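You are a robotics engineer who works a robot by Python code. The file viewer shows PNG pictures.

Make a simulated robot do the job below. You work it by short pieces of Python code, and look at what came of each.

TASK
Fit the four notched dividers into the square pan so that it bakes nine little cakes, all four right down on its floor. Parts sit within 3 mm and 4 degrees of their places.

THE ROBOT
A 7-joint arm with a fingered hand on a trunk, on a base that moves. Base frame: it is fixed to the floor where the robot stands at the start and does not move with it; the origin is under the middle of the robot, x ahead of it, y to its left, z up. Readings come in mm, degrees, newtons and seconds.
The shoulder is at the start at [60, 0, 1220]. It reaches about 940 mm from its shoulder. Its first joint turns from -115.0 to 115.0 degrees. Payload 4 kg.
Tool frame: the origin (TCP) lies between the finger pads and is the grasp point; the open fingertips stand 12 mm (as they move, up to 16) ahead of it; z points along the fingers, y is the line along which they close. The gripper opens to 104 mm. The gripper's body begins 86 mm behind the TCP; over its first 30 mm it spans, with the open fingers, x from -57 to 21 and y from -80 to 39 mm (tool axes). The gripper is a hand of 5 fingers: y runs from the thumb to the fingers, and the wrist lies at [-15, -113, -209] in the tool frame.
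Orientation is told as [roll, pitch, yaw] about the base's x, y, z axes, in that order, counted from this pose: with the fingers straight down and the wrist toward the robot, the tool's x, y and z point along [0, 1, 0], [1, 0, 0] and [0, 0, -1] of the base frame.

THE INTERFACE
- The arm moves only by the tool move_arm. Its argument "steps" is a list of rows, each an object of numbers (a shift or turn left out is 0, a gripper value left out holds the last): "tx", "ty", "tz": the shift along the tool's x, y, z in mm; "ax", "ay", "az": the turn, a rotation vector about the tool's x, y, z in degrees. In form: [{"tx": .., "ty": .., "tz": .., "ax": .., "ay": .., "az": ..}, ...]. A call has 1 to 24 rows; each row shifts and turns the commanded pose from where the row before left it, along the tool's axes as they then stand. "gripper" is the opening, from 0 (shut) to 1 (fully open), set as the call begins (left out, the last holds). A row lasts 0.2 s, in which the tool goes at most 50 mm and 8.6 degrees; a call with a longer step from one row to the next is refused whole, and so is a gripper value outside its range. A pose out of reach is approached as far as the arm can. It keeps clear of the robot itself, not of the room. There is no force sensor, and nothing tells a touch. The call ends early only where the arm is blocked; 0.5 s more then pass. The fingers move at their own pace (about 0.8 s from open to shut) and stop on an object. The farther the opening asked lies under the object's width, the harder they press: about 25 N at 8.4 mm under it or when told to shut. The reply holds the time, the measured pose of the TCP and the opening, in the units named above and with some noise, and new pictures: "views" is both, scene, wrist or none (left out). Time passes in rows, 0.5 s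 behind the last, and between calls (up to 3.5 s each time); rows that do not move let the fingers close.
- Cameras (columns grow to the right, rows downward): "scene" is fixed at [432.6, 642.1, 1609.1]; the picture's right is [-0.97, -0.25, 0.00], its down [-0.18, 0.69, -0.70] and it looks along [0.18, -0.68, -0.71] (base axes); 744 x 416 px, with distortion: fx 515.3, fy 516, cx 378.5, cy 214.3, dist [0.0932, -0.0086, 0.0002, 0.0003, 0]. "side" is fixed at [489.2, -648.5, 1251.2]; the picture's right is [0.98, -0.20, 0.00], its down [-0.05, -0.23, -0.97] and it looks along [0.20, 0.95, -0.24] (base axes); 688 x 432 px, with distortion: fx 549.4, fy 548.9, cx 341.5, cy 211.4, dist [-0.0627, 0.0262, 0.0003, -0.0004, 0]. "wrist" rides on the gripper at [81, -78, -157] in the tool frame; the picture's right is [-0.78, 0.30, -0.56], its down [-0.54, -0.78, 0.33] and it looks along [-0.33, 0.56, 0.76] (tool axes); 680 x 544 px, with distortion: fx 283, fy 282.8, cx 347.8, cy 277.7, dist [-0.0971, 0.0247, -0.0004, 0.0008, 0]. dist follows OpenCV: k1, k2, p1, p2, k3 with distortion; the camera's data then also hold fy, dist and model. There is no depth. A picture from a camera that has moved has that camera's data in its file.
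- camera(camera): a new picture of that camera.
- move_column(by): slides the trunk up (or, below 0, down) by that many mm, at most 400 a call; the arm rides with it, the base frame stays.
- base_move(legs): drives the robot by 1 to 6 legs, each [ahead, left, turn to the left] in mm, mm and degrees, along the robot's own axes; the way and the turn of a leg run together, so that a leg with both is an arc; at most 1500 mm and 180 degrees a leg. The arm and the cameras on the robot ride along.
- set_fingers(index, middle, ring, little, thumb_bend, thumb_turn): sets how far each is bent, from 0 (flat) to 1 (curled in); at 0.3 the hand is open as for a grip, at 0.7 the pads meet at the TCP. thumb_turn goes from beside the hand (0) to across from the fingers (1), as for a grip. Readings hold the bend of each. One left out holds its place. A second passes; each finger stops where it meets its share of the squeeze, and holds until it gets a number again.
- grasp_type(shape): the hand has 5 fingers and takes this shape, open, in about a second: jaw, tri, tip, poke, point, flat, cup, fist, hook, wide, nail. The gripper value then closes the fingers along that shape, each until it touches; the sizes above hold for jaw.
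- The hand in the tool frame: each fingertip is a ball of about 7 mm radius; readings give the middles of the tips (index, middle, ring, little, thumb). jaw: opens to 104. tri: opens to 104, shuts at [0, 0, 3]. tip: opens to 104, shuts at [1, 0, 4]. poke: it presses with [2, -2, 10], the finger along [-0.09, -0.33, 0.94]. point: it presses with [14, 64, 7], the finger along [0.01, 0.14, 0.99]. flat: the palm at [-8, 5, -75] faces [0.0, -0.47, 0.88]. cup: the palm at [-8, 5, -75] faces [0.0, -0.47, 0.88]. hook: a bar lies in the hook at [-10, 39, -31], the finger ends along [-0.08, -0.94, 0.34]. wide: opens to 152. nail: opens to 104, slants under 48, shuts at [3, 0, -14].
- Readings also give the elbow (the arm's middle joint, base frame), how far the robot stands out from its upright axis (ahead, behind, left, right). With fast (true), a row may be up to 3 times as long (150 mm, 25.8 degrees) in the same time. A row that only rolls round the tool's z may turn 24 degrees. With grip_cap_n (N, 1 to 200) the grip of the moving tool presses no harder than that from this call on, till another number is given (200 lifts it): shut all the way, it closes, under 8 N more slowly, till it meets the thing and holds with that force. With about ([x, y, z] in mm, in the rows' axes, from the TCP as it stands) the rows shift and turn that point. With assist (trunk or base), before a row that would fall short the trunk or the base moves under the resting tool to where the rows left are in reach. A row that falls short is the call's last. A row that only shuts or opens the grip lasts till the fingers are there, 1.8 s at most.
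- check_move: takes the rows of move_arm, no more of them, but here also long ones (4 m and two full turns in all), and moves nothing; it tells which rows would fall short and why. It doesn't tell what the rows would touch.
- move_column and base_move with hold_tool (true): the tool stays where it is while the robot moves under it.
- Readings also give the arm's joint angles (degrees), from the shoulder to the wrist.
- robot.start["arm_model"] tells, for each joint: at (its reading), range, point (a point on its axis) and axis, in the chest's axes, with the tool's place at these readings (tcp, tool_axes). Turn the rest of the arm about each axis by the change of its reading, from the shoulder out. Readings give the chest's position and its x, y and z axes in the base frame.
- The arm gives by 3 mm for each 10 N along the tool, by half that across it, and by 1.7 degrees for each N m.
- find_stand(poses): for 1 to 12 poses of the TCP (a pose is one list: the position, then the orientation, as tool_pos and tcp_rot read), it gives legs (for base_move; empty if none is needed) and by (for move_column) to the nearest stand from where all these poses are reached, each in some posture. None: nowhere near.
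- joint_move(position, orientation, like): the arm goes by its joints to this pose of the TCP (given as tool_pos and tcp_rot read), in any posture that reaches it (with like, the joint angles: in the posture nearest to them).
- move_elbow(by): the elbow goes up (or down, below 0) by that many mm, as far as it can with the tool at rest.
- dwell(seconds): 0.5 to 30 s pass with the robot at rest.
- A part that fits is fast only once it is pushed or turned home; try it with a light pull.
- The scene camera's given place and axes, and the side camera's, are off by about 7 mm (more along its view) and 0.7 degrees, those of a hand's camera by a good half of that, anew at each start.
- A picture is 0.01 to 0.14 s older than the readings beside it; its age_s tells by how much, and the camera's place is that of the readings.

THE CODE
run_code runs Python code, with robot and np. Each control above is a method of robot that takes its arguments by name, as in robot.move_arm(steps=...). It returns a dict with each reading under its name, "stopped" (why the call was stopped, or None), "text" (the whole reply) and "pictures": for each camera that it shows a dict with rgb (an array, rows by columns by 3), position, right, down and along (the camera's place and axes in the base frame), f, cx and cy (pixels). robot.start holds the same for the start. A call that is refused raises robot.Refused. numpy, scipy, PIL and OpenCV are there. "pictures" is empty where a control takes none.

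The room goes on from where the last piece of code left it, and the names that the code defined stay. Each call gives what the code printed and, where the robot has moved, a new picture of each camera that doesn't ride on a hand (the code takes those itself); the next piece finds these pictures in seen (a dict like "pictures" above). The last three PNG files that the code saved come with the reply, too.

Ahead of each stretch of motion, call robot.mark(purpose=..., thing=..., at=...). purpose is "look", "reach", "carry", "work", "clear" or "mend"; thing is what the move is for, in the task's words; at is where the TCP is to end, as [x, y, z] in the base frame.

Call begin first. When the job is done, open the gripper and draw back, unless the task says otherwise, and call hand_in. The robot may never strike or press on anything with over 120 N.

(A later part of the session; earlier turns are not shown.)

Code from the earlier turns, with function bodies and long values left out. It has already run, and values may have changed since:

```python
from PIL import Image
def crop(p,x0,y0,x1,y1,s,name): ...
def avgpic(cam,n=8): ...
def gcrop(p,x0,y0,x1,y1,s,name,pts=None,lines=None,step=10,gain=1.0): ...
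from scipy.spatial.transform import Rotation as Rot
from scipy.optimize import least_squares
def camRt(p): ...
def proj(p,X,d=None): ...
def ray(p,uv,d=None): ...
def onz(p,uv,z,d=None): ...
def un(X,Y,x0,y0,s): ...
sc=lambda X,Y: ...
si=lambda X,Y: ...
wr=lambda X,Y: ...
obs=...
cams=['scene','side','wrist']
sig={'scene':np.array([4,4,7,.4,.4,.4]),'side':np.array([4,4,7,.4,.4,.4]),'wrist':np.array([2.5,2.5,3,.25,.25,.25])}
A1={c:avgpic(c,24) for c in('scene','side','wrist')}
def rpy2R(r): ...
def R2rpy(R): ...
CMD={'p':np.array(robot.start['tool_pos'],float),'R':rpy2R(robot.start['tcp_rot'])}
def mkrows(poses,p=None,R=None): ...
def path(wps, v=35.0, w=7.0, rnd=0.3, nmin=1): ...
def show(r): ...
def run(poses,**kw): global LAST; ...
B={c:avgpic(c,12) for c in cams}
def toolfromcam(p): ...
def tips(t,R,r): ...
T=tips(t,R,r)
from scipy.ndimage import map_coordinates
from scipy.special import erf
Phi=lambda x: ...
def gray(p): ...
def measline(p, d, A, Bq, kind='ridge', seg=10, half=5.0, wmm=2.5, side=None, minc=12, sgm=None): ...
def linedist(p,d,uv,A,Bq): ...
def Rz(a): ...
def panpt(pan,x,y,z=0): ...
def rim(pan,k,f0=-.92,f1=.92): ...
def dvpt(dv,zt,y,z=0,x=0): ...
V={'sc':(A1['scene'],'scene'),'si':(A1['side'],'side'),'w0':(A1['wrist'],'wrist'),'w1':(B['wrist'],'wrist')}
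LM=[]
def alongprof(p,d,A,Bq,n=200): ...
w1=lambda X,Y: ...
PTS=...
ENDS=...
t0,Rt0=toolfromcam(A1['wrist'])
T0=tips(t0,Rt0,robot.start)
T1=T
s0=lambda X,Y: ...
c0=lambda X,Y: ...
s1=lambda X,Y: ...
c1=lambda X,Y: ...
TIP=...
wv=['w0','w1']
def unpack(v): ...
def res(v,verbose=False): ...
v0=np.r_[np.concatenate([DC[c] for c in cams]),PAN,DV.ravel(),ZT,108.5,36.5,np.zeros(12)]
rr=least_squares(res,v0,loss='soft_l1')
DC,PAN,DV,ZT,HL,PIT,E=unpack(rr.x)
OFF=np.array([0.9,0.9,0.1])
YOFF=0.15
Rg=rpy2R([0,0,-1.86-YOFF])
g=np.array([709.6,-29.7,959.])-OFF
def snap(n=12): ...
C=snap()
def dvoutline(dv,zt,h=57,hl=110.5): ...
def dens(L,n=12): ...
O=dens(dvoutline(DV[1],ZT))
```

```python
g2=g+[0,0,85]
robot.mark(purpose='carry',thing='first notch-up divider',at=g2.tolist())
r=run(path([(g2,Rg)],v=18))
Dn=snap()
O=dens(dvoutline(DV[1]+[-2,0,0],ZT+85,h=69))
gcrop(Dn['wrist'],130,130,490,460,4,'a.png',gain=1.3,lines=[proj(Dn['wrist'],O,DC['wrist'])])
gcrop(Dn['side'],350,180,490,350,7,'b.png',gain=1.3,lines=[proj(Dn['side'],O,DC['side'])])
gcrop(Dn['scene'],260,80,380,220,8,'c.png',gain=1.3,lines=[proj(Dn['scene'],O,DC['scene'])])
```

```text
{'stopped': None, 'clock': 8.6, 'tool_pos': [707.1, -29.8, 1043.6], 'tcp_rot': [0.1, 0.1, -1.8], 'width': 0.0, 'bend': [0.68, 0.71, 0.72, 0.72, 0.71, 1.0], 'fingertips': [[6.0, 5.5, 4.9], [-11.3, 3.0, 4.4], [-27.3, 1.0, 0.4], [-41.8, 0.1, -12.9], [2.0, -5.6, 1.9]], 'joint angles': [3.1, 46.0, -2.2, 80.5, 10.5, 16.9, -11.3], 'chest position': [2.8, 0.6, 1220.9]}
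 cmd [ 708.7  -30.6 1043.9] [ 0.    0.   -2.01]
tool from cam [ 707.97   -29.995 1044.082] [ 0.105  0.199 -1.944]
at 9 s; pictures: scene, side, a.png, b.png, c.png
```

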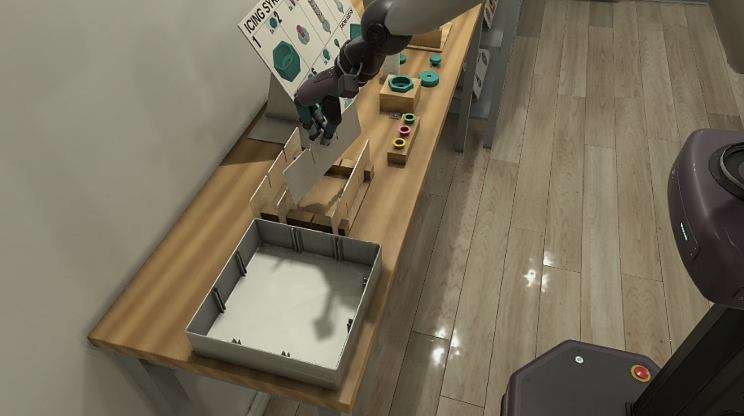

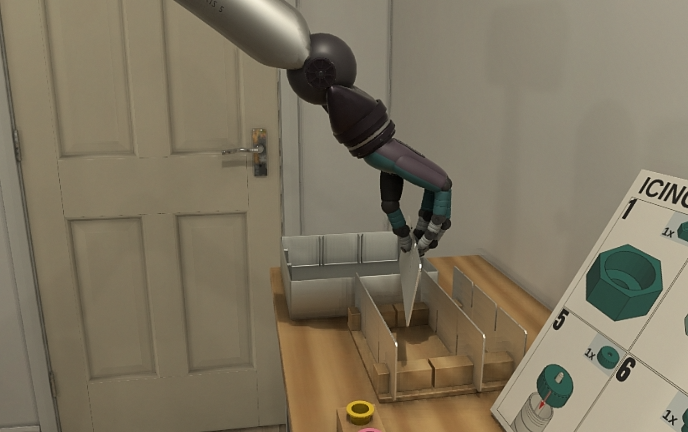

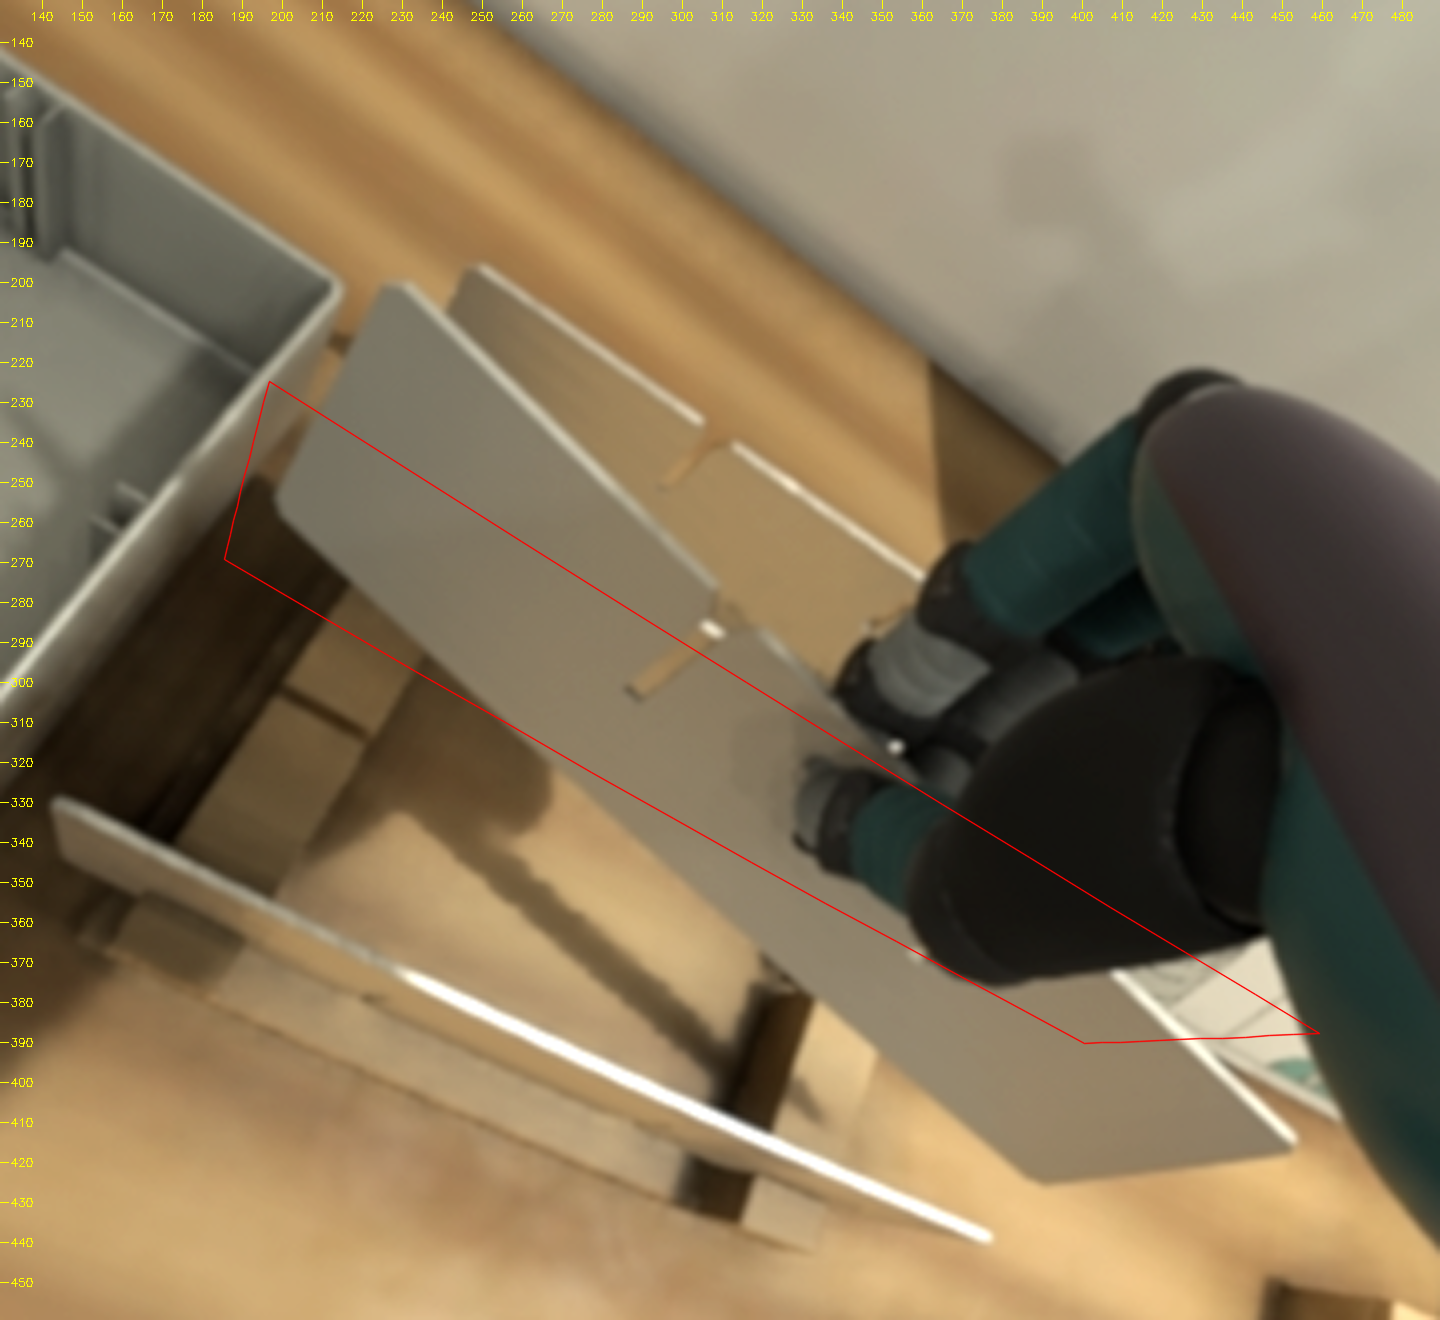

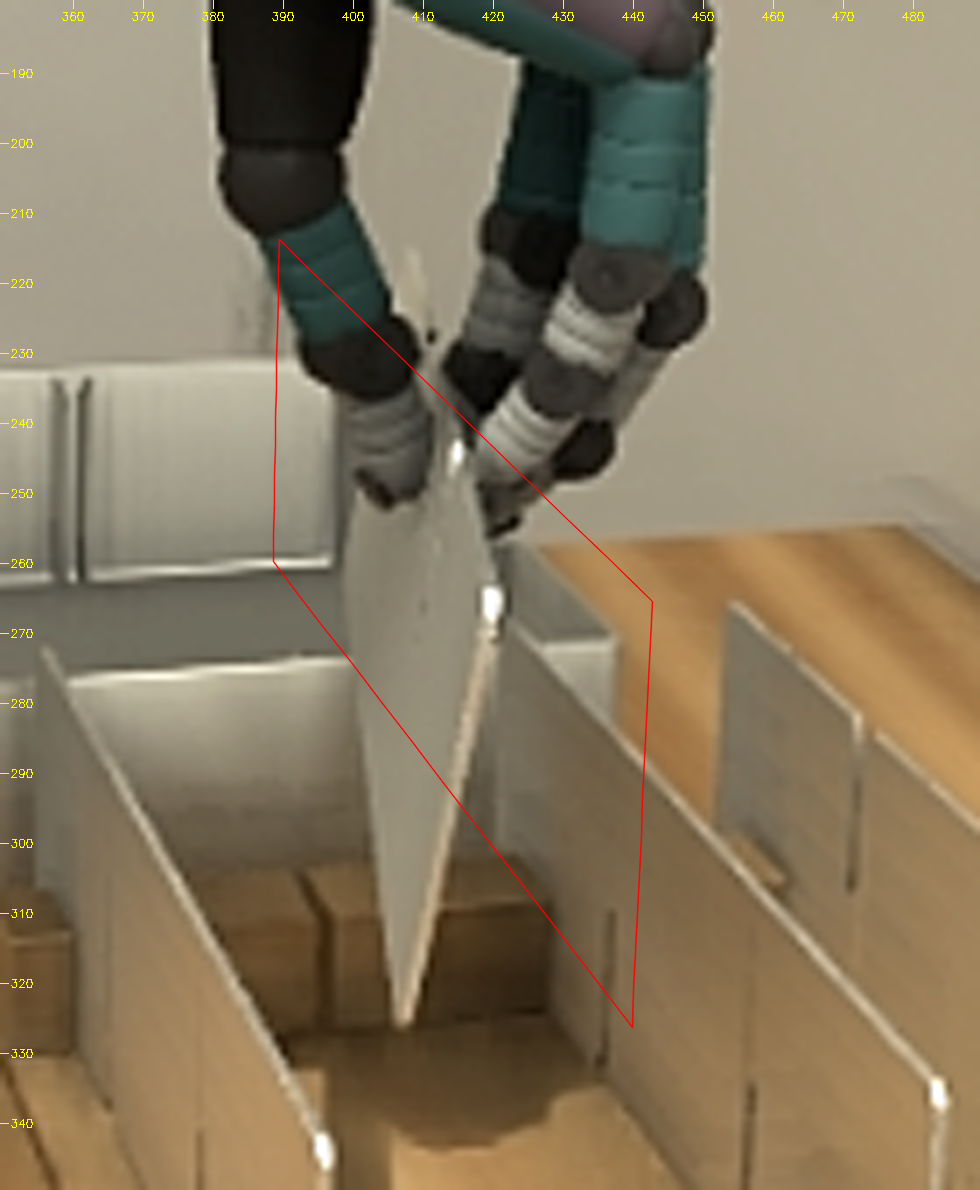

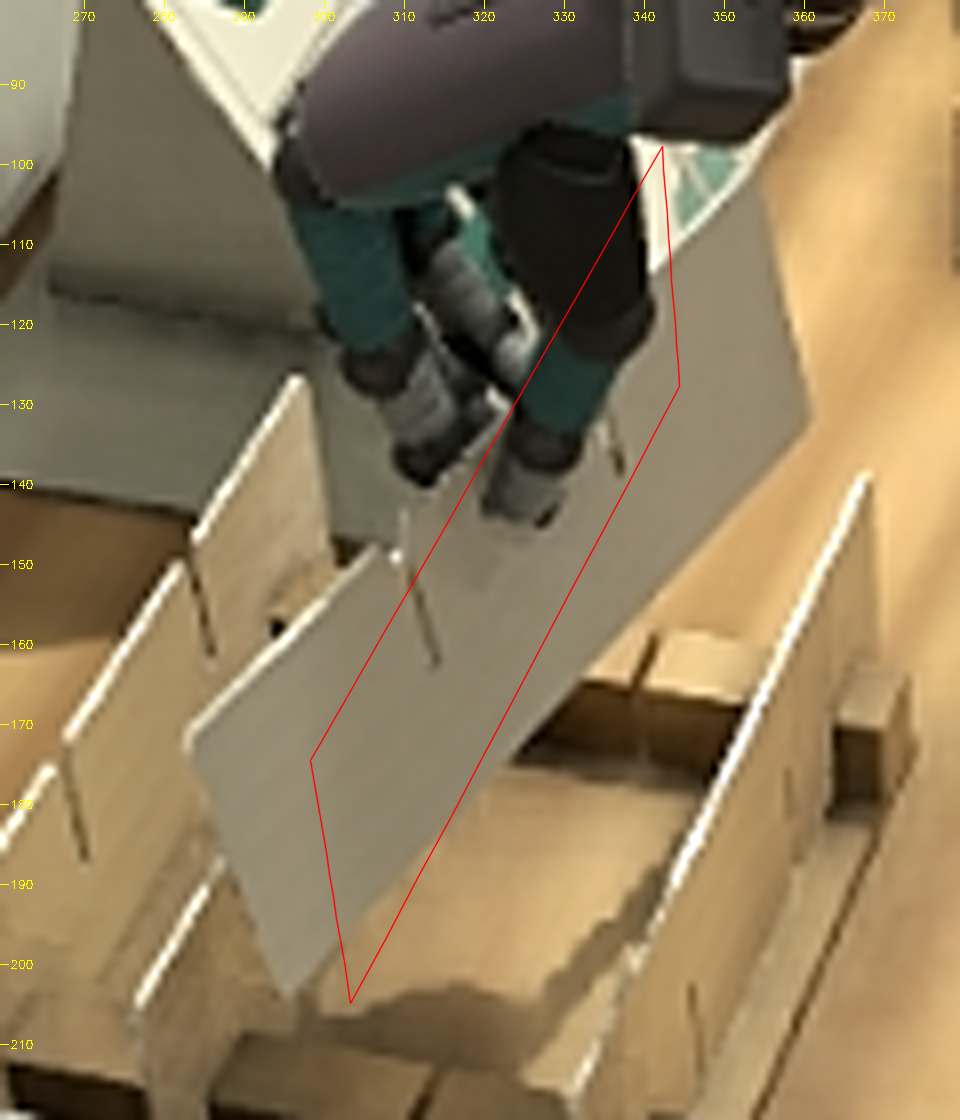

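```python
TH=2.6
def dpose(x): return x[:3],Rot.from_rotvec(np.radians(x[3:6])).as_matrix()
def dp(x,X): t,R=dpose(x); return t+np.atleast_2d(X)@R.T
def fitcorners(S,cor,x0,H=69,HL=111,free=True):
    def f(v):
        h,l=(v[6],v[7]) if free else (H,HL)
        return np.concatenate([proj(S[c],dp(v,[0,sy*l,-b*h]),DC[c])[0]-uv for c,sy,b,uv in cor])
    q=least_squares(f,np.r_[x0,H,HL] if free else x0); print(q.x,np.round(q.fun,1)); return q.x
a_=lambda X,Y:un(X,Y,130,130,4); b_=lambda X,Y:un(X,Y,260,80,8); c_=lambda X,Y:un(X,Y,350,180,7)
cor=[('wrist',1,0,a_(392,272)),('wrist',1,1,a_(270,508)),('wrist',-1,0,a_(1308,1148)),('wrist',-1,1,a_(1036,1186)),
('scene',1,0,b_(184,738)),('scene',1,1,b_(290,1003)),('scene',-1,0,b_(752,170)),('scene',-1,1,b_(810,425)),
('side',-1,0,c_(493,600)),('side',-1,1,c_(403,1028)),('side',1,0,c_(412,248)),('side',1,1,c_(340,572))]
x=fitcorners(Dn,cor,np.array([707,-30,1055,0,9,-14.]))
def divedges(S,c,x,H,HL,up=True,half=5.,seg=10):
    # measure the edges of a divider at pose x in camera c; returns list of (kind,ptsA,ptsB,meas)
    p=S[c]; d=DC[c]; t,R=dpose(x); cam=R.T@(ray(p,[[0,0]],d)[0]-t); sx=np.sign(cam[0]); out=[]
    def add(name,fa,kind,spans,side=None):
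        ms=[]
        for s0,s1 in spans:
            a,b=fa(H,HL); A=a+(b-a)*s0; Bq=a+(b-a)*s1
            ms.append(measline(p,d,dp(x,A)[0],dp(x,Bq)[0],kind=kind,side=side,half=half,seg=seg,wmm=TH,minc=8))
        m=np.vstack(ms)
        if len(m): out.append((c,name,fa,m))
    three=[(.03,.29),(.38,.62),(.71,.97)]
    add('top',lambda h,l:(np.array([0,-l,0.]),np.array([0,l,0.])),'ridge',three,side=R[:,0])
    add('bot',lambda h,l:(np.array([sx*TH/2,-l,-h]),np.array([sx*TH/2,l,-h])),'edge',three)
    for sy in(1,-1):
        xs=(-sx if cam[1]*sy>HL else sx)*TH/2
        add('end%+d'%sy,lambda h,l,xs=xs,sy=sy:(np.array([xs,sy*l,0.]),np.array([xs,sy*l,-h])),'edge',[(.12,.88)])
    return out
def fitdiv(S,x0,H,HL,free=False,use=cams,verbose=True,skip=(),it=2,half=5.):
    x=np.array(x0[:6],float)
    for k in range(it):
        Ms=sum([divedges(S,c,x,H,HL,half=half if k==0 else 4.) for c in use],[]); Ms=[m for m in Ms if (m[0],m[1]) not in skip]
        def f(v,vb=False):
            h,l=(v[6],v[7]) if free else (H,HL); o=[]
            for c,name,fa,m in Ms:
                a,b=fa(h,l); e=linedist(S[c],DC[c],m[:,:2],dp(v,a)[0],dp(v,b)[0]); o.append(e/.25)
                if vb: print(c,name,np.round(e,1))
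            o.append((v[:6]-x0[:6])/5)
            return np.concatenate(o)
        q=least_squares(f,np.r_[x,H,HL] if free else x,loss='cauchy'); x=q.x[:6]
        if free: H,HL=q.x[6:]
    if verbose: f(q.x,True)
    print('pose',q.x,'sd',np.sqrt(np.diag(np.linalg.inv(q.jac.T@q.jac))))
    return q.x,Ms
xx,Ms=fitdiv(Dn,x,x[6],x[7],free=True)
def outl(x,H,HL,xs=0): return dens(dp(x,np.array([[xs,-HL,0],[xs,HL,0],[xs,HL,-H],[xs,-HL,-H],[xs,-HL,0.]])))
gcrop(Dn['wrist'],170,180,470,440,4,'a.png',gain=1.3,lines=[proj(Dn['wrist'],outl(xx,xx[6],xx[7],-TH/2),DC['wrist'])],pts=np.vstack([m[3][:,:2] for m in Ms if m[0]=='wrist']))
```

```text
[ 709.368  -29.831 1054.788    0.511   10.355  -15.156   71.596  111.013] [-0.5  0.1  0.2 -0.1 -1.  -0.4  0.3  0.2  0.4 -0.4 -0.3 -0.5  0.1 -1.1  0.4 -0.6  0.6 -0.5 -0.8  0.8  0.2 -0.4  0.4  0.2]
scene top [-0.   0.9 -0.5 -0.4 -0.4]
scene bot [-0.1 -0.  -0.3 -0.4]
scene end+1 [0.7 0. ]
scene end-1 [-0.   0.1]
side top [-1.2]
side bot [0.1 0.  0.2]
side end+1 [0.3]
side end-1 [0.  0.1 0.1]
wrist top [ 0.1 -0.1 -0.1 -0.1 -0.   0.   0.   0.  -0.  -0.   0.  -0.   0.   0. ]
wrist bot [ 0.1  0.1 -0.1 -0.4  0.2 -0.  -0.   0.1  0.2  0.2 -0.  -0.1 -0.1  0.1  0.1 -0.2 -0.2]
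wrist end+1 [ 0.  -0.3 -0.   0.2]
wrist end-1 [ 0.1  0.  -0.  -0.1 -0.1]
pose [ 709.058  -29.854 1055.331    0.779    9.346  -15.135   71.373  110.617] sd [0.31  0.203 0.471 0.155 0.397 0.098 0.685 0.175]
at 9 s; pictures: a.png
```

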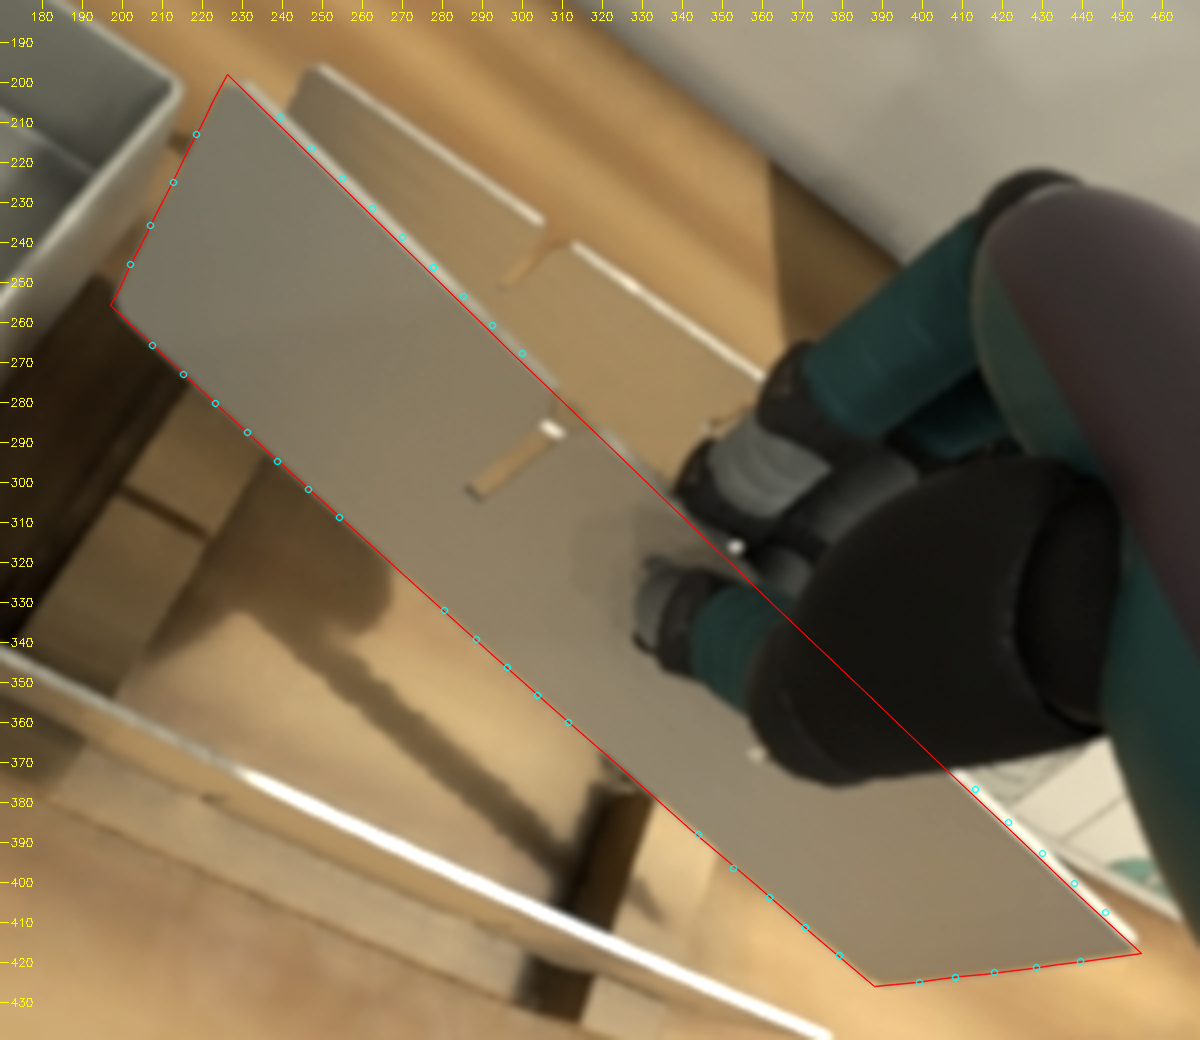

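```python
H,HL=71.4,110.6
def tool_for(xdes,xnow,cmd=None):
    cmd=cmd or CMD
    td,Rd=dpose(xdes); tn,Rn=dpose(xnow); dR=Rd@Rn.T
    return td+dR@(cmd['p']-tn),dR@cmd['R']
def xpose(t,yaw): return np.r_[t,0,0,yaw]
xd=xpose(panpt(PAN,-37,0,10+H),PAN[2])
pt,Rt=tool_for(xd,xx[:6]); print(xd,pt,R2rpy(Rt))
ps=path([(pt+[0,0,20],Rt),(pt,Rt)],v=32,rnd=.45); print(len(ps))
print(robot.check_move(steps=mkrows(ps))['text'])
print(robot.check_move(steps=mkrows(ps+[(pt-[0,0,70],Rt)]))['text'])
robot.mark(purpose='carry',thing='first notch-up divider',at=pt.tolist())
r=run(ps)
S1=snap()
def panlines(pan,pit=37.):
    a=pan[4]; L=[dens(np.array([panpt(pan,*q) for q in((a,a),(a,-a),(-a,-a),(-a,a),(a,a))]))]
    for s in(-pit,pit):
        for e in(-1,1):
            L.append(dens(np.array([panpt(pan,s,e*(a-1.5)),panpt(pan,s,e*(a-8)),panpt(pan,s,e*(a-8),-55)])))
            L.append(dens(np.array([panpt(pan,e*(a-1.5),s),panpt(pan,e*(a-8),s),panpt(pan,e*(a-8),s,-55)])))
    return L
def over(S,c,box,s,name,x=None,pan=True,gain=1.3):
    L=(panlines(PAN,PIT) if pan else [])+([outl(x,H,HL)] if x is not None else [])
    return gcrop(S[c],*box,s,name,gain=gain,lines=[proj(S[c],l,DC[c]) for l in L],step=20)
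over(S1,'wrist',(60,40,520,500),3,'a.png',xd)
over(S1,'side',(270,170,450,330),7,'b.png',xd)
over(S1,'scene',(175,150,395,400),5,'c.png',xd)
```

```text
[ 649.837  219.865 1035.23     0.       0.      -1.845] [ 651.52   219.088 1023.92 ] [-1.693 -9.198 11.45 ]
11
every row is in reach
fingertips at the last pose, as now bent (base frame): [[655.0, 227.0, 1020.0], [655.0, 210.0, 1021.0], [656.0, 193.0, 1025.0], [656.0, 178.0, 1038.0], [644.0, 220.0, 1021.0]]
every row is in reach
fingertips at the last pose, as now bent (base frame): [[655.0, 227.0, 950.0], [655.0, 210.0, 951.0], [656.0, 193.0, 955.0], [656.0, 178.0, 968.0], [644.0, 220.0, 951.0]]
{'stopped': None, 'clock': 11.3, 'tool_pos': [649.0, 218.9, 1025.2], 'tcp_rot': [-1.6, -8.9, 11.6], 'width': 0.0, 'bend': [0.7, 0.71, 0.71, 0.72, 0.7, 1.0], 'fingertips': [[6.1, 5.6, 4.5], [-12.4, 2.8, 2.9], [-27.3, 1.0, 0.4], [-41.8, 0.1, -12.9], [1.5, -5.6, 2.3]], 'joint angles': [-34.0, 45.4, -16.8, 92.9, 12.9, -1.8, 1.8], 'chest position': [2.5, 2.3, 1220.8]}
 cmd [ 651.52   219.088 1023.92 ] [-1.693 -9.198 11.45 ]
tool from cam [ 650.023  220.774 1023.754] [-1.662 -9.019 11.444]
at 11 s; pictures: scene, side, a.png, b.png, c.png
```

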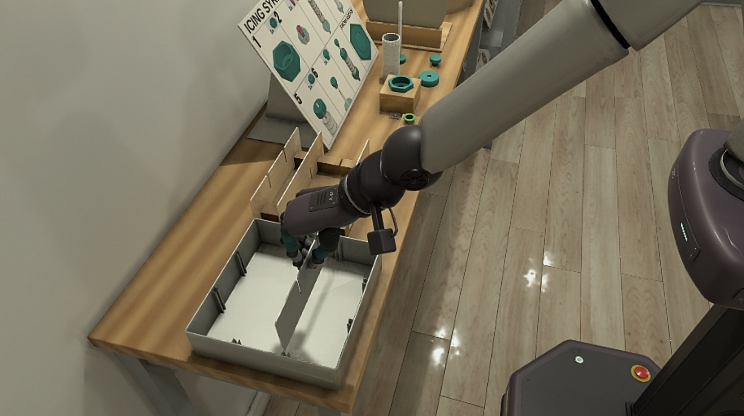

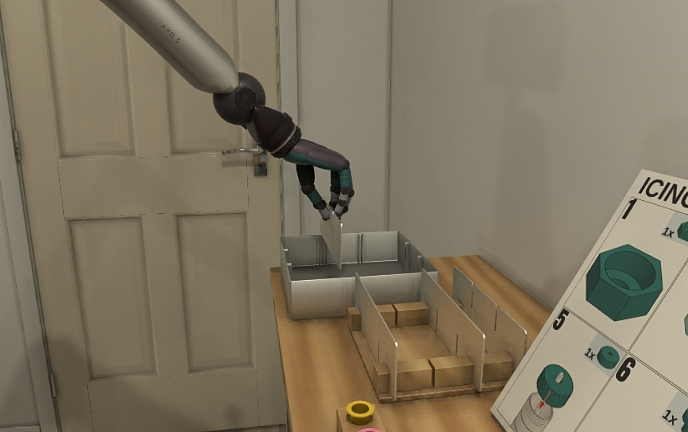

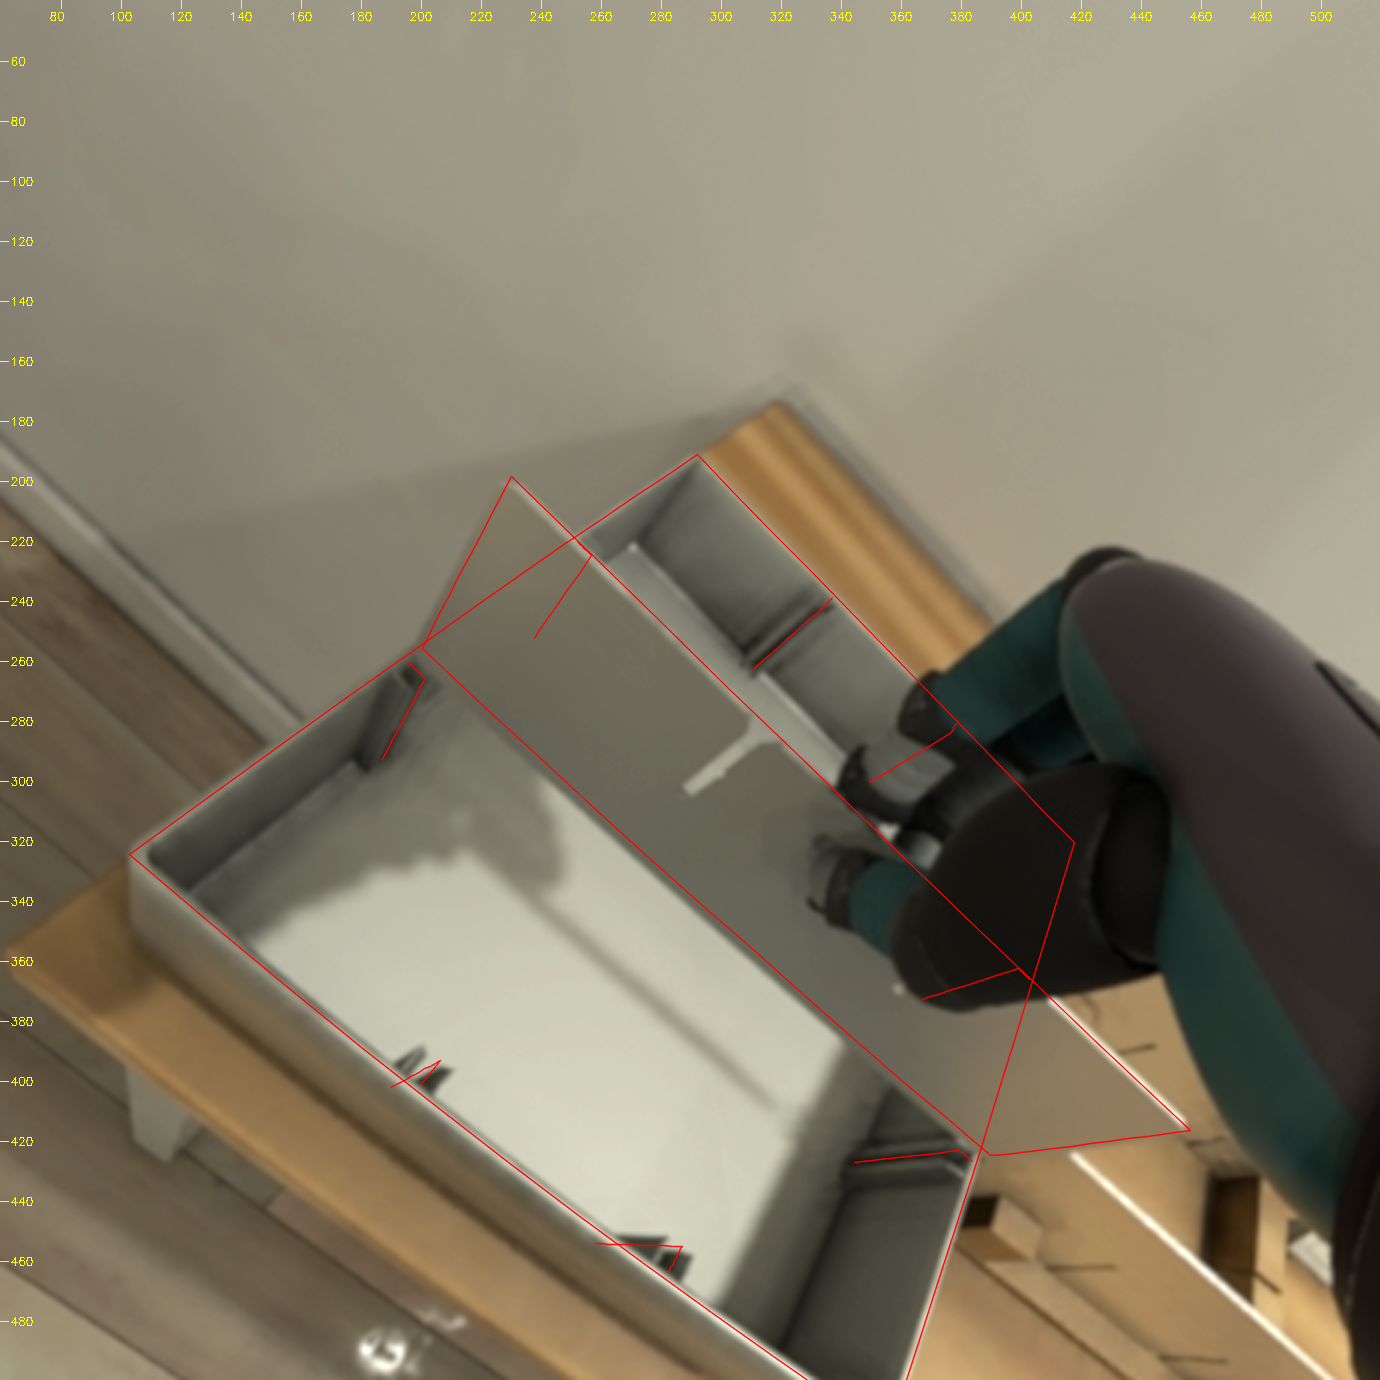

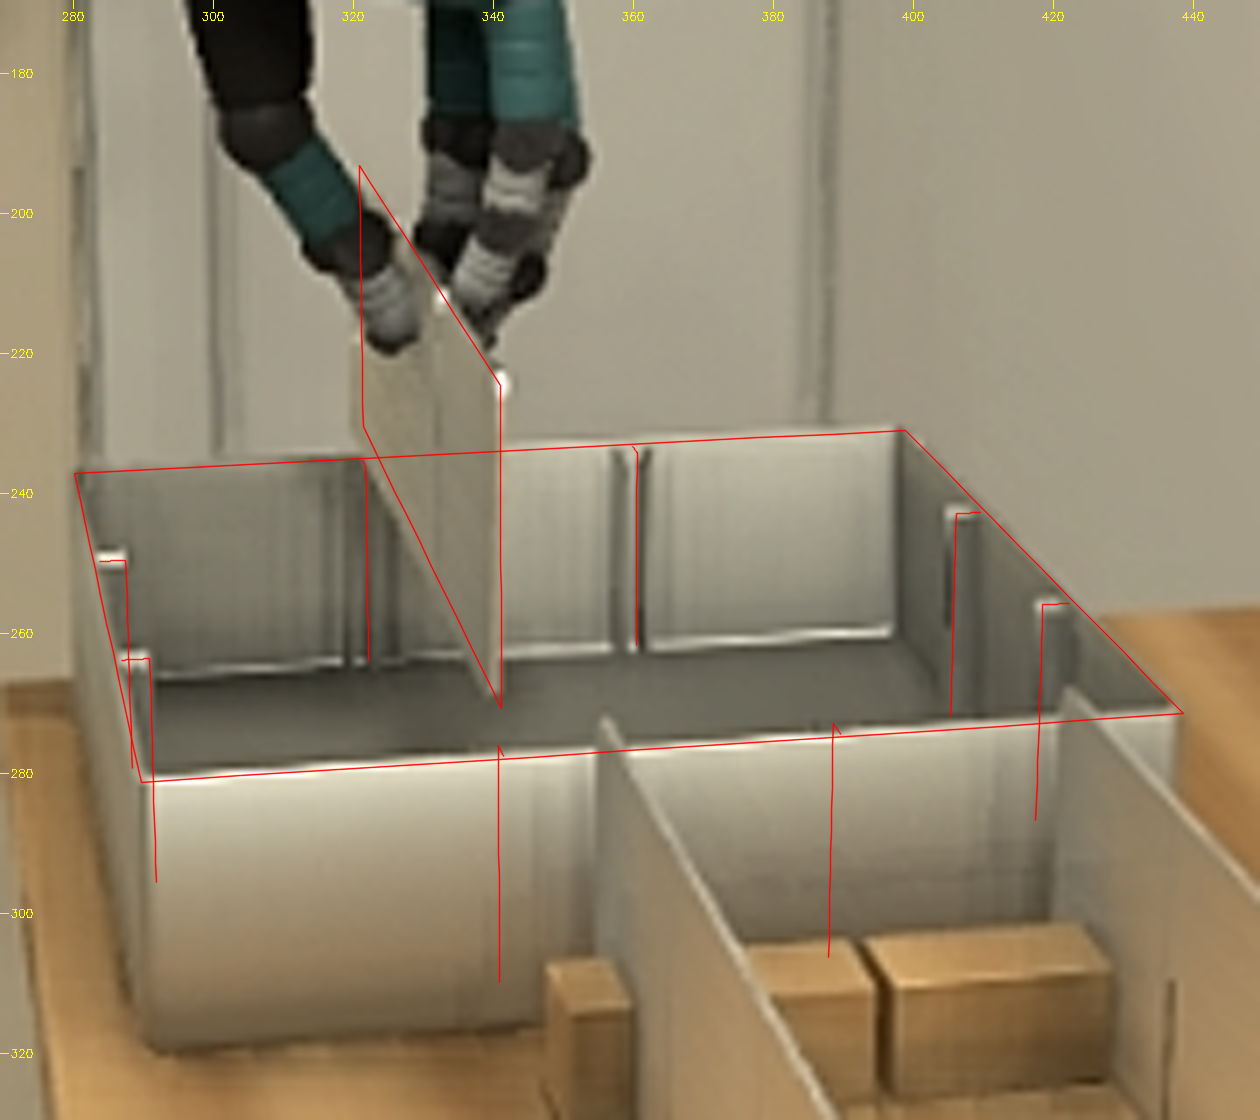

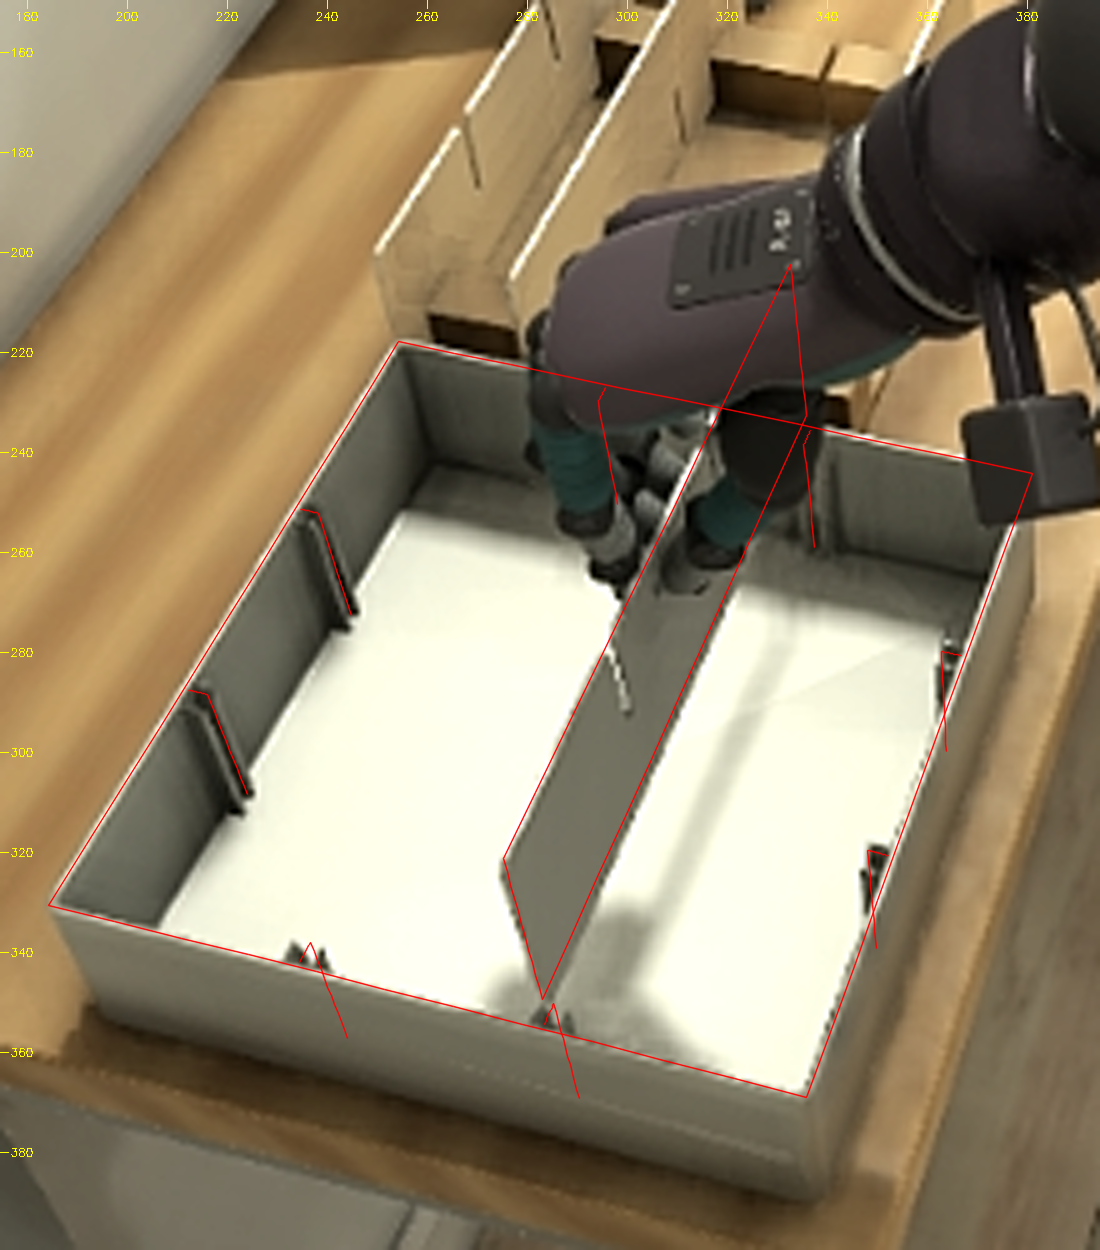

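```python
class BA:
    def __init__(s): s.V={}; s.L=[]; s.P=[]; s.par={}; s.pri={}
    def add(s,n,v,sg=None):
        s.par[n]=np.array(v,float).ravel()
        if sg is not None: s.pri[n]=(np.zeros_like(s.par[n]) if n[:2] in('E_','D_') else s.par[n].copy(),np.array(sg,float))
    def view(s,n,p,c):
        s.V[n]=(p,c)
        if c=='wrist' and 'E_'+n not in s.par: s.add('E_'+n,np.zeros(6),[.6,.6,.6,.08,.08,.08])
    def d(s,n,q=None):
        q=q or s.par; return q['D_'+s.V[n][1]]+q.get('E_'+n,0)
    def line(s,n,name,fn,kind,spans,side=None,wmm=TH,sg=.15,**kw):
        s.L=[l for l in s.L if (l[0],l[1])!=(n,name)]
        a,b=fn(s.par); m=np.vstack([measline(s.V[n][0],s.d(n),a+(b-a)*u,a+(b-a)*v,kind=kind,side=side,wmm=wmm,**kw) for u,v in spans])
        if len(m):
            t,v=ray(s.V[n][0],m[:,:2]); R,_=camRt(s.V[n][0]); s.L.append((n,name,fn,m,v@R,sg))
    def point(s,n,name,fn,uv,sg): s.P.append((n,name,fn,np.array(uv,float),sg))
    def res(s,q,vb=None):
        o=[(q[n]-m)/sg for n,(m,sg) in s.pri.items()]; cam={}
        for n,(p,c) in s.V.items():
            R,t=camRt(p); d=s.d(n,q); cam[n]=(R@Rot.from_rotvec(np.radians(d[3:])).as_matrix(),t+R@d[:3],d)
        for n,name,fn,m,v,sg in s.L:
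            a,b=fn(q); R,t,_=cam[n]; nn=np.cross(a-t,b-t); nn/=np.linalg.norm(nn); e=v@(R.T@nn)*s.V[n][0]['f']
            o.append(e/(sg*np.sqrt(max(len(m),3)/3)))
            if vb and vb(n,name): print(n,name,len(e),'med %.2f mad %.2f'%(np.median(e),np.median(abs(e-np.median(e)))))
        for n,name,fn,uv,sg in s.P:
            e=proj(s.V[n][0],fn(q),cam[n][2])[0]-uv; o.append(e/sg)
            if vb and vb(n,name): print(n,name,np.round(e,1))
        return np.concatenate(o)
    def solve(s,free=None):
        ks=[k for k in s.par if free is None or k in free]; ix=np.cumsum([0]+[len(s.par[k]) for k in ks])
        def up(v): q=dict(s.par); q.update({k:v[ix[i]:ix[i+1]] for i,k in enumerate(ks)}); return q
        r=least_squares(lambda v:s.res(up(v)),np.concatenate([s.par[k] for k in ks]),loss='cauchy',f_scale=1.5,x_scale='jac',max_nfev=25)
        s.par=up(r.x); sd=np.sqrt(np.diag(np.linalg.pinv(r.jac.T@r.jac))); s.sd={k:sd[ix[i]:ix[i+1]] for i,k in enumerate(ks)}; print('cost',r.cost,len(r.fun))
ba=BA()
for c in cams: ba.add('D_'+c,DC[c],sig[c])
ba.add('pan',PAN); ba.add('dv',DV); ba.add('zt',[ZT]); ba.add('dim',[H,HL,37.])
for n,(p,c) in V.items(): ba.view(n,p,c)
ba.view('w2',C['wrist'],'wrist'); ba.view('w3',Dn['wrist'],'wrist'); ba.view('w4',S1['wrist'],'wrist')
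for c,k in(('scene','sc'),('side','si')): ba.view(k+'3',Dn[c],c); ba.view(k+'4',S1[c],c)
def addrim(n,ks=('xp','xm','yp','ym'),pk='pan',**kw):
    for k in ks: ba.line(n,'rim'+k,lambda q,k=k:rim(q[pk],k),'ridge',[(0,1)],side=np.array([1.,0,0]) if k[0]=='x' else np.array([0,1.,0]),wmm=2.5,**kw)
def addrack(n,idx):
    for i in idx: ba.line(n,'dv%d'%i,lambda q,i=i:(dvpt(q['dv'][3*i:3*i+3],q['zt'][0],-110),dvpt(q['dv'][3*i:3*i+3],q['zt'][0],110)),'ridge',[(.03,.29),(.38,.62),(.71,.97)],side=np.array([1.,0,0]))
def addheld(n,key,names=('top','bot','end+','end-'),**kw):
    x=ba.par[key]; t,R=dpose(x); cam=R.T@(ray(ba.V[n][0],[[0,0]],ba.d(n))[0]-t); sx=np.sign(cam[0]); three=[(.03,.29),(.38,.62),(.71,.97)]
    if 'top' in names: ba.line(n,key+'top',lambda q:tuple(dp(q[key],[[0,-q['dim'][1],0],[0,q['dim'][1],0]])),'ridge',three,side=R[:,0],minc=8,sg=.2,**kw)
    if 'bot' in names: ba.line(n,key+'bot',lambda q:tuple(dp(q[key],[[sx*TH/2,-q['dim'][1],-q['dim'][0]],[sx*TH/2,q['dim'][1],-q['dim'][0]]])),'edge',three,minc=8,sg=.25,**kw)
    for sy,nm in((1,'end+'),(-1,'end-')):
        xs=(-sx if cam[1]*sy>HL else sx)*TH/2
        if nm in names: ba.line(n,key+nm,lambda q,xs=xs,sy=sy:tuple(dp(q[key],[[xs,sy*q['dim'][1],0],[xs,sy*q['dim'][1],-q['dim'][0]]])),'edge',[(.12,.88)],minc=6,sg=.25,**kw)
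addrim('sc'); addrim('si',('yp','ym')); addrim('w0'); 
for n in('w1','w2','w3'): addrim(n,('xp','ym'),half=6)
addrim('w4',half=6)
for n in('sc','si','w0','w1'): addrack(n,range(4))
for n in('w2','w3'): addrack(n,(0,2,3))
addrack('w4',(0,))
for vn,k,s_,uv in PTS: ba.point(vn,'notch',lambda q,k=k,s_=s_:dvpt(q['dv'][3*k:3*k+3],q['zt'][0],s_*q['dim'][2]),uv,.4)
for vn,k,s_,uv in ENDS: ba.point(vn,'end',lambda q,k=k,s_=s_:dvpt(q['dv'][3*k:3*k+3],q['zt'][0],s_*(q['dim'][1]-1)),uv,1.)
for vn,X,uv in TIP: ba.point(vn,'tip',lambda q,X=X:X,uv,1.)
ba.add('h3',xx[:6],[5]*6); ba.add('h4',xd,[5]*6)
for n in('w3','sc3','si3'): addheld(n,'h3')
for n in('w4','sc4','si4'): addheld(n,'h4')
ba.solve()
ba.res(ba.par,lambda n,name:name not in('notch','end','tip'))
for k in ba.par: print(k,ba.par[k],ba.sd[k])
```

```text
cost 95.12330892526886 788
sc rimxp 12 med 0.01 mad 0.02
sc rimxm 4 med 0.02 mad 0.02
sc rimyp 3 med -0.05 mad 0.17
sc rimym 11 med -0.04 mad 0.02
si rimyp 10 med 0.06 mad 0.10
si rimym 13 med -0.13 mad 0.08
w0 rimxp 12 med -0.12 mad 0.15
w0 rimxm 9 med -0.04 mad 0.09
w0 rimyp 9 med 0.06 mad 0.12
w0 rimym 10 med -0.03 mad 0.09
w1 rimxp 31 med 0.04 mad 0.07
w1 rimym 34 med 0.02 mad 0.09
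w2 rimxp 37 med -0.00 mad 0.04
w2 rimym 17 med 0.03 mad 0.06
w3 rimxp 26 med 0.05 mad 0.07
w3 rimym 31 med 0.05 mad 0.04
w4 rimxp 10 med 0.07 mad 0.04
w4 rimxm 14 med 0.05 mad 0.04
w4 rimyp 9 med 0.05 mad 0.19
w4 rimym 6 med -0.03 mad 0.02
sc dv0 6 med 0.01 mad 0.05
sc dv1 6 med -0.00 mad 0.04
sc dv2 6 med 0.01 mad 0.04
sc dv3 6 med -0.00 mad 0.02
si dv0 3 med -0.02 mad 0.02
si dv1 4 med -0.02 mad 0.02
si dv2 5 med 0.03 mad 0.07
si dv3 3 med 0.02 mad 0.01
w0 dv0 7 med -0.00 mad 0.05
w0 dv1 7 med -0.01 mad 0.03
w0 dv2 6 med -0.06 mad 0.04
w0 dv3 5 med 0.39 mad 0.02
w1 dv0 18 med -0.01 mad 0.03
w1 dv1 12 med 0.02 mad 0.03
w1 dv2 11 med -0.00 mad 0.02
w1 dv3 12 med -0.09 mad 0.05
w2 dv0 26 med -0.00 mad 0.07
w2 dv2 11 med 0.02 mad 0.03
w2 dv3 12 med 0.02 mad 0.09
w3 dv0 17 med -0.00 mad 0.02
w3 dv2 3 med 0.01 mad 0.03
w3 dv3 10 med -0.02 mad 0.03
w4 dv0 9 med 0.01 mad 0.02
w3 h3top 14 med 0.04 mad 0.05
w3 h3bot 17 med -0.03 mad 0.12
w3 h3end+ 4 med 0.07 mad 0.15
w3 h3end- 5 med 0.02 mad 0.10
sc3 h3top 4 med -0.09 mad 0.06
sc3 h3bot 4 med 0.00 mad 0.10
sc3 h3end+ 1 med -0.09 mad 0.00
sc3 h3end- 2 med -0.23 mad 0.12
si3 h3top 1 med -1.21 mad 0.00
si3 h3bot 3 med 0.06 mad 0.04
si3 h3end+ 1 med -0.11 mad 0.00
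si3 h3end- 3 med -0.00 mad 0.03
w4 h4top 16 med -0.00 mad 0.06
w4 h4bot 17 med -0.03 mad 0.08
w4 h4end+ 4 med -0.01 mad 0.13
w4 h4end- 5 med 0.08 mad 0.10
sc4 h4top 3 med 0.06 mad 0.11
sc4 h4bot 7 med 0.16 mad 0.07
sc4 h4end+ 2 med -0.07 mad 0.04
sc4 h4end- 1 med -2.21 mad 0.00
si4 h4top 1 med -0.37 mad 0.00
si4 h4bot 3 med 0.01 mad 0.20
si4 h4end+ 1 med -1.31 mad 0.00
si4 h4end- 2 med 0.47 mad 0.04
D_scene [-2.088  0.574  0.397 -1.077  0.018  0.87 ] [1.918 1.87  1.886 0.118 0.117 0.102]
D_side [ 1.407  2.199  3.393 -0.35   0.096  0.186] [1.52  0.931 1.711 0.061 0.126 0.086]
D_wrist [ 1.572  0.333 -4.766 -0.324 -0.36   0.06 ] [0.632 0.653 0.811 0.092 0.116 0.111]
pan [687.084 217.534  -1.896 953.774 114.149] [0.685 0.692 0.128 0.718 0.234]
dv [658.962 -27.601  -1.941 708.969 -30.085  -2.018 759.01  -31.347  -2.026 809.053 -33.186  -2.006] [0.433 0.812 0.133 0.472 0.664 0.14  0.535 1.018 0.143 0.612 0.74  0.146]
zt [970.195] [0.72]
dim [ 71.723 110.689  37.372] [0.619 0.311 0.334]
E_w0 [ 0.233  0.41  -0.032 -0.009 -0.123  0.092] [0.589 0.591 0.524 0.063 0.109 0.07 ]
E_w1 [ 0.152 -0.067 -0.732 -0.016  0.027 -0.009] [0.453 0.407 0.418 0.065 0.073 0.057]
E_w2 [-0.341 -0.91   0.195 -0.019 -0.005  0.069] [0.469 0.466 0.422 0.072 0.07  0.065]
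E_w3 [-0.576  0.102  0.063  0.014  0.007 -0.044] [0.531 0.415 0.391 0.063 0.07  0.06 ]
E_w4 [ 0.609  0.096  0.137  0.011  0.013 -0.172] [0.648 0.484 0.44  0.062 0.072 0.075]
h3 [ 709.189  -29.238 1054.959    0.446    9.231  -15.339] [0.505 0.609 0.708 0.167 0.331 0.146]
h4 [ 649.865  220.841 1036.009   -0.742    1.131   -2.051] [0.715 0.75  0.773 0.195 0.332 0.176]
at 11 s; pictures: none, as the robot has not moved
```

```python
def sync():
    global PAN,H,HL,PIT,DC
    PAN=ba.par['pan']; H,HL,PIT=ba.par['dim']; DC={c:ba.par['D_'+c] for c in cams}
sync()
def inpan(X,pan=None):
    pan=PAN if pan is None else pan
    return (np.atleast_2d(X)-np.array([pan[0],pan[1],pan[3]]))@Rz(pan[2])
def report(x,pan=None):
    print('corners in pan frame (bot+,bot-,top+,top-)\n',inpan(dp(x,[[0,HL,-H],[0,-HL,-H],[0,HL,0],[0,-HL,0]]),pan))
report(ba.par['h4'])
def zoom(n,X,rad,s,x=None,gain=1.5,lines=True,pan=None,extra=None):
    p=ba.V[n][0]; d=ba.d(n); u=np.round(proj(p,X,d)[0]).astype(int); Hh,W=p['rgb'].shape[:2]
    u=np.clip(u,rad,[W-rad,Hh-rad])
    L=(panlines(PAN if pan is None else pan,PIT)+([outl(x,H,HL)] if x is not None else [])) if lines else []
    if extra is not None: L=L+extra
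    return gcrop(p,u[0]-rad,u[1]-rad,u[0]+rad,u[1]+rad,s,None,gain=gain,lines=[proj(p,l,d) for l in L])
x=ba.par['h4']
ims=[[zoom('w4',panpt(PAN,-37,e*108,-10),35,9,x,lines=l,gain=1.7) for e in(1,-1)] for l in(0,1)]
Image.fromarray(np.vstack([np.hstack(a) for a in ims])).save('a.png')
ims=[[zoom('w4',panpt(PAN,-108,e*37,-10),30,10,x,lines=l,gain=1.3) for e in(1,-1)] for l in(0,1)]
Image.fromarray(np.vstack([np.hstack(a) for a in ims])).save('b.png')
ims=[[zoom('w2',panpt(PAN,e*37,-108,-5),30,10,x,lines=l,gain=1.5) for e in(1,-1)] for l in(0,1)]
Image.fromarray(np.vstack([np.hstack(a) for a in ims])).save('c.png')
```

```text
corners in pan frame (bot+,bot-,top+,top-)
 [[ -38.426  111.802    9.06 ]
 [ -38.994 -109.556   12.003]
 [ -37.025  112.752   80.764]
 [ -37.592 -108.606   83.706]]
Traceback (most recent call last):
  File "code14", line 23, in <module>
    ims=[[zoom('w2',panpt(PAN,e*37,-108,-5),30,10,x,lines=l,gain=1.5) for e in(1,-1)] for l in(0,1)]
          ~~~~^^^^^^^^^^^^^^^^^^^^^^^^^^^^^^^^^^^^^^^^^^^^^^^^^^^^^^^
  File "code14", line 17, in zoom
    return gcrop(p,u[0]-rad,u[1]-rad,u[0]+rad,u[1]+rad,s,None,gain=gain,lines=[proj(p,l,d) for l in L])
  File "code2", line 23, in gcrop
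    for a,b in zip(L[:-1],L[1:]): cv2.line(im,f(*a),f(*b),(255,0,0),1,cv2.LINE_AA)
                                  ~~~~~~~~^^^^^^^^^^^^^^^^^^^^^^^^^^^^^^^^^^^^^^^^
cv2.error: OpenCV(4.12.0) :-1: error: (-5:Bad argument) in function 'line'
> Overload resolution failed:
>  - Can't parse 'pt2'. Sequence item with index 0 has a wrong type
>  - Can't parse 'pt2'. Sequence item with index 0 has a wrong type
at 11 s; pictures: a.png, b.png
```

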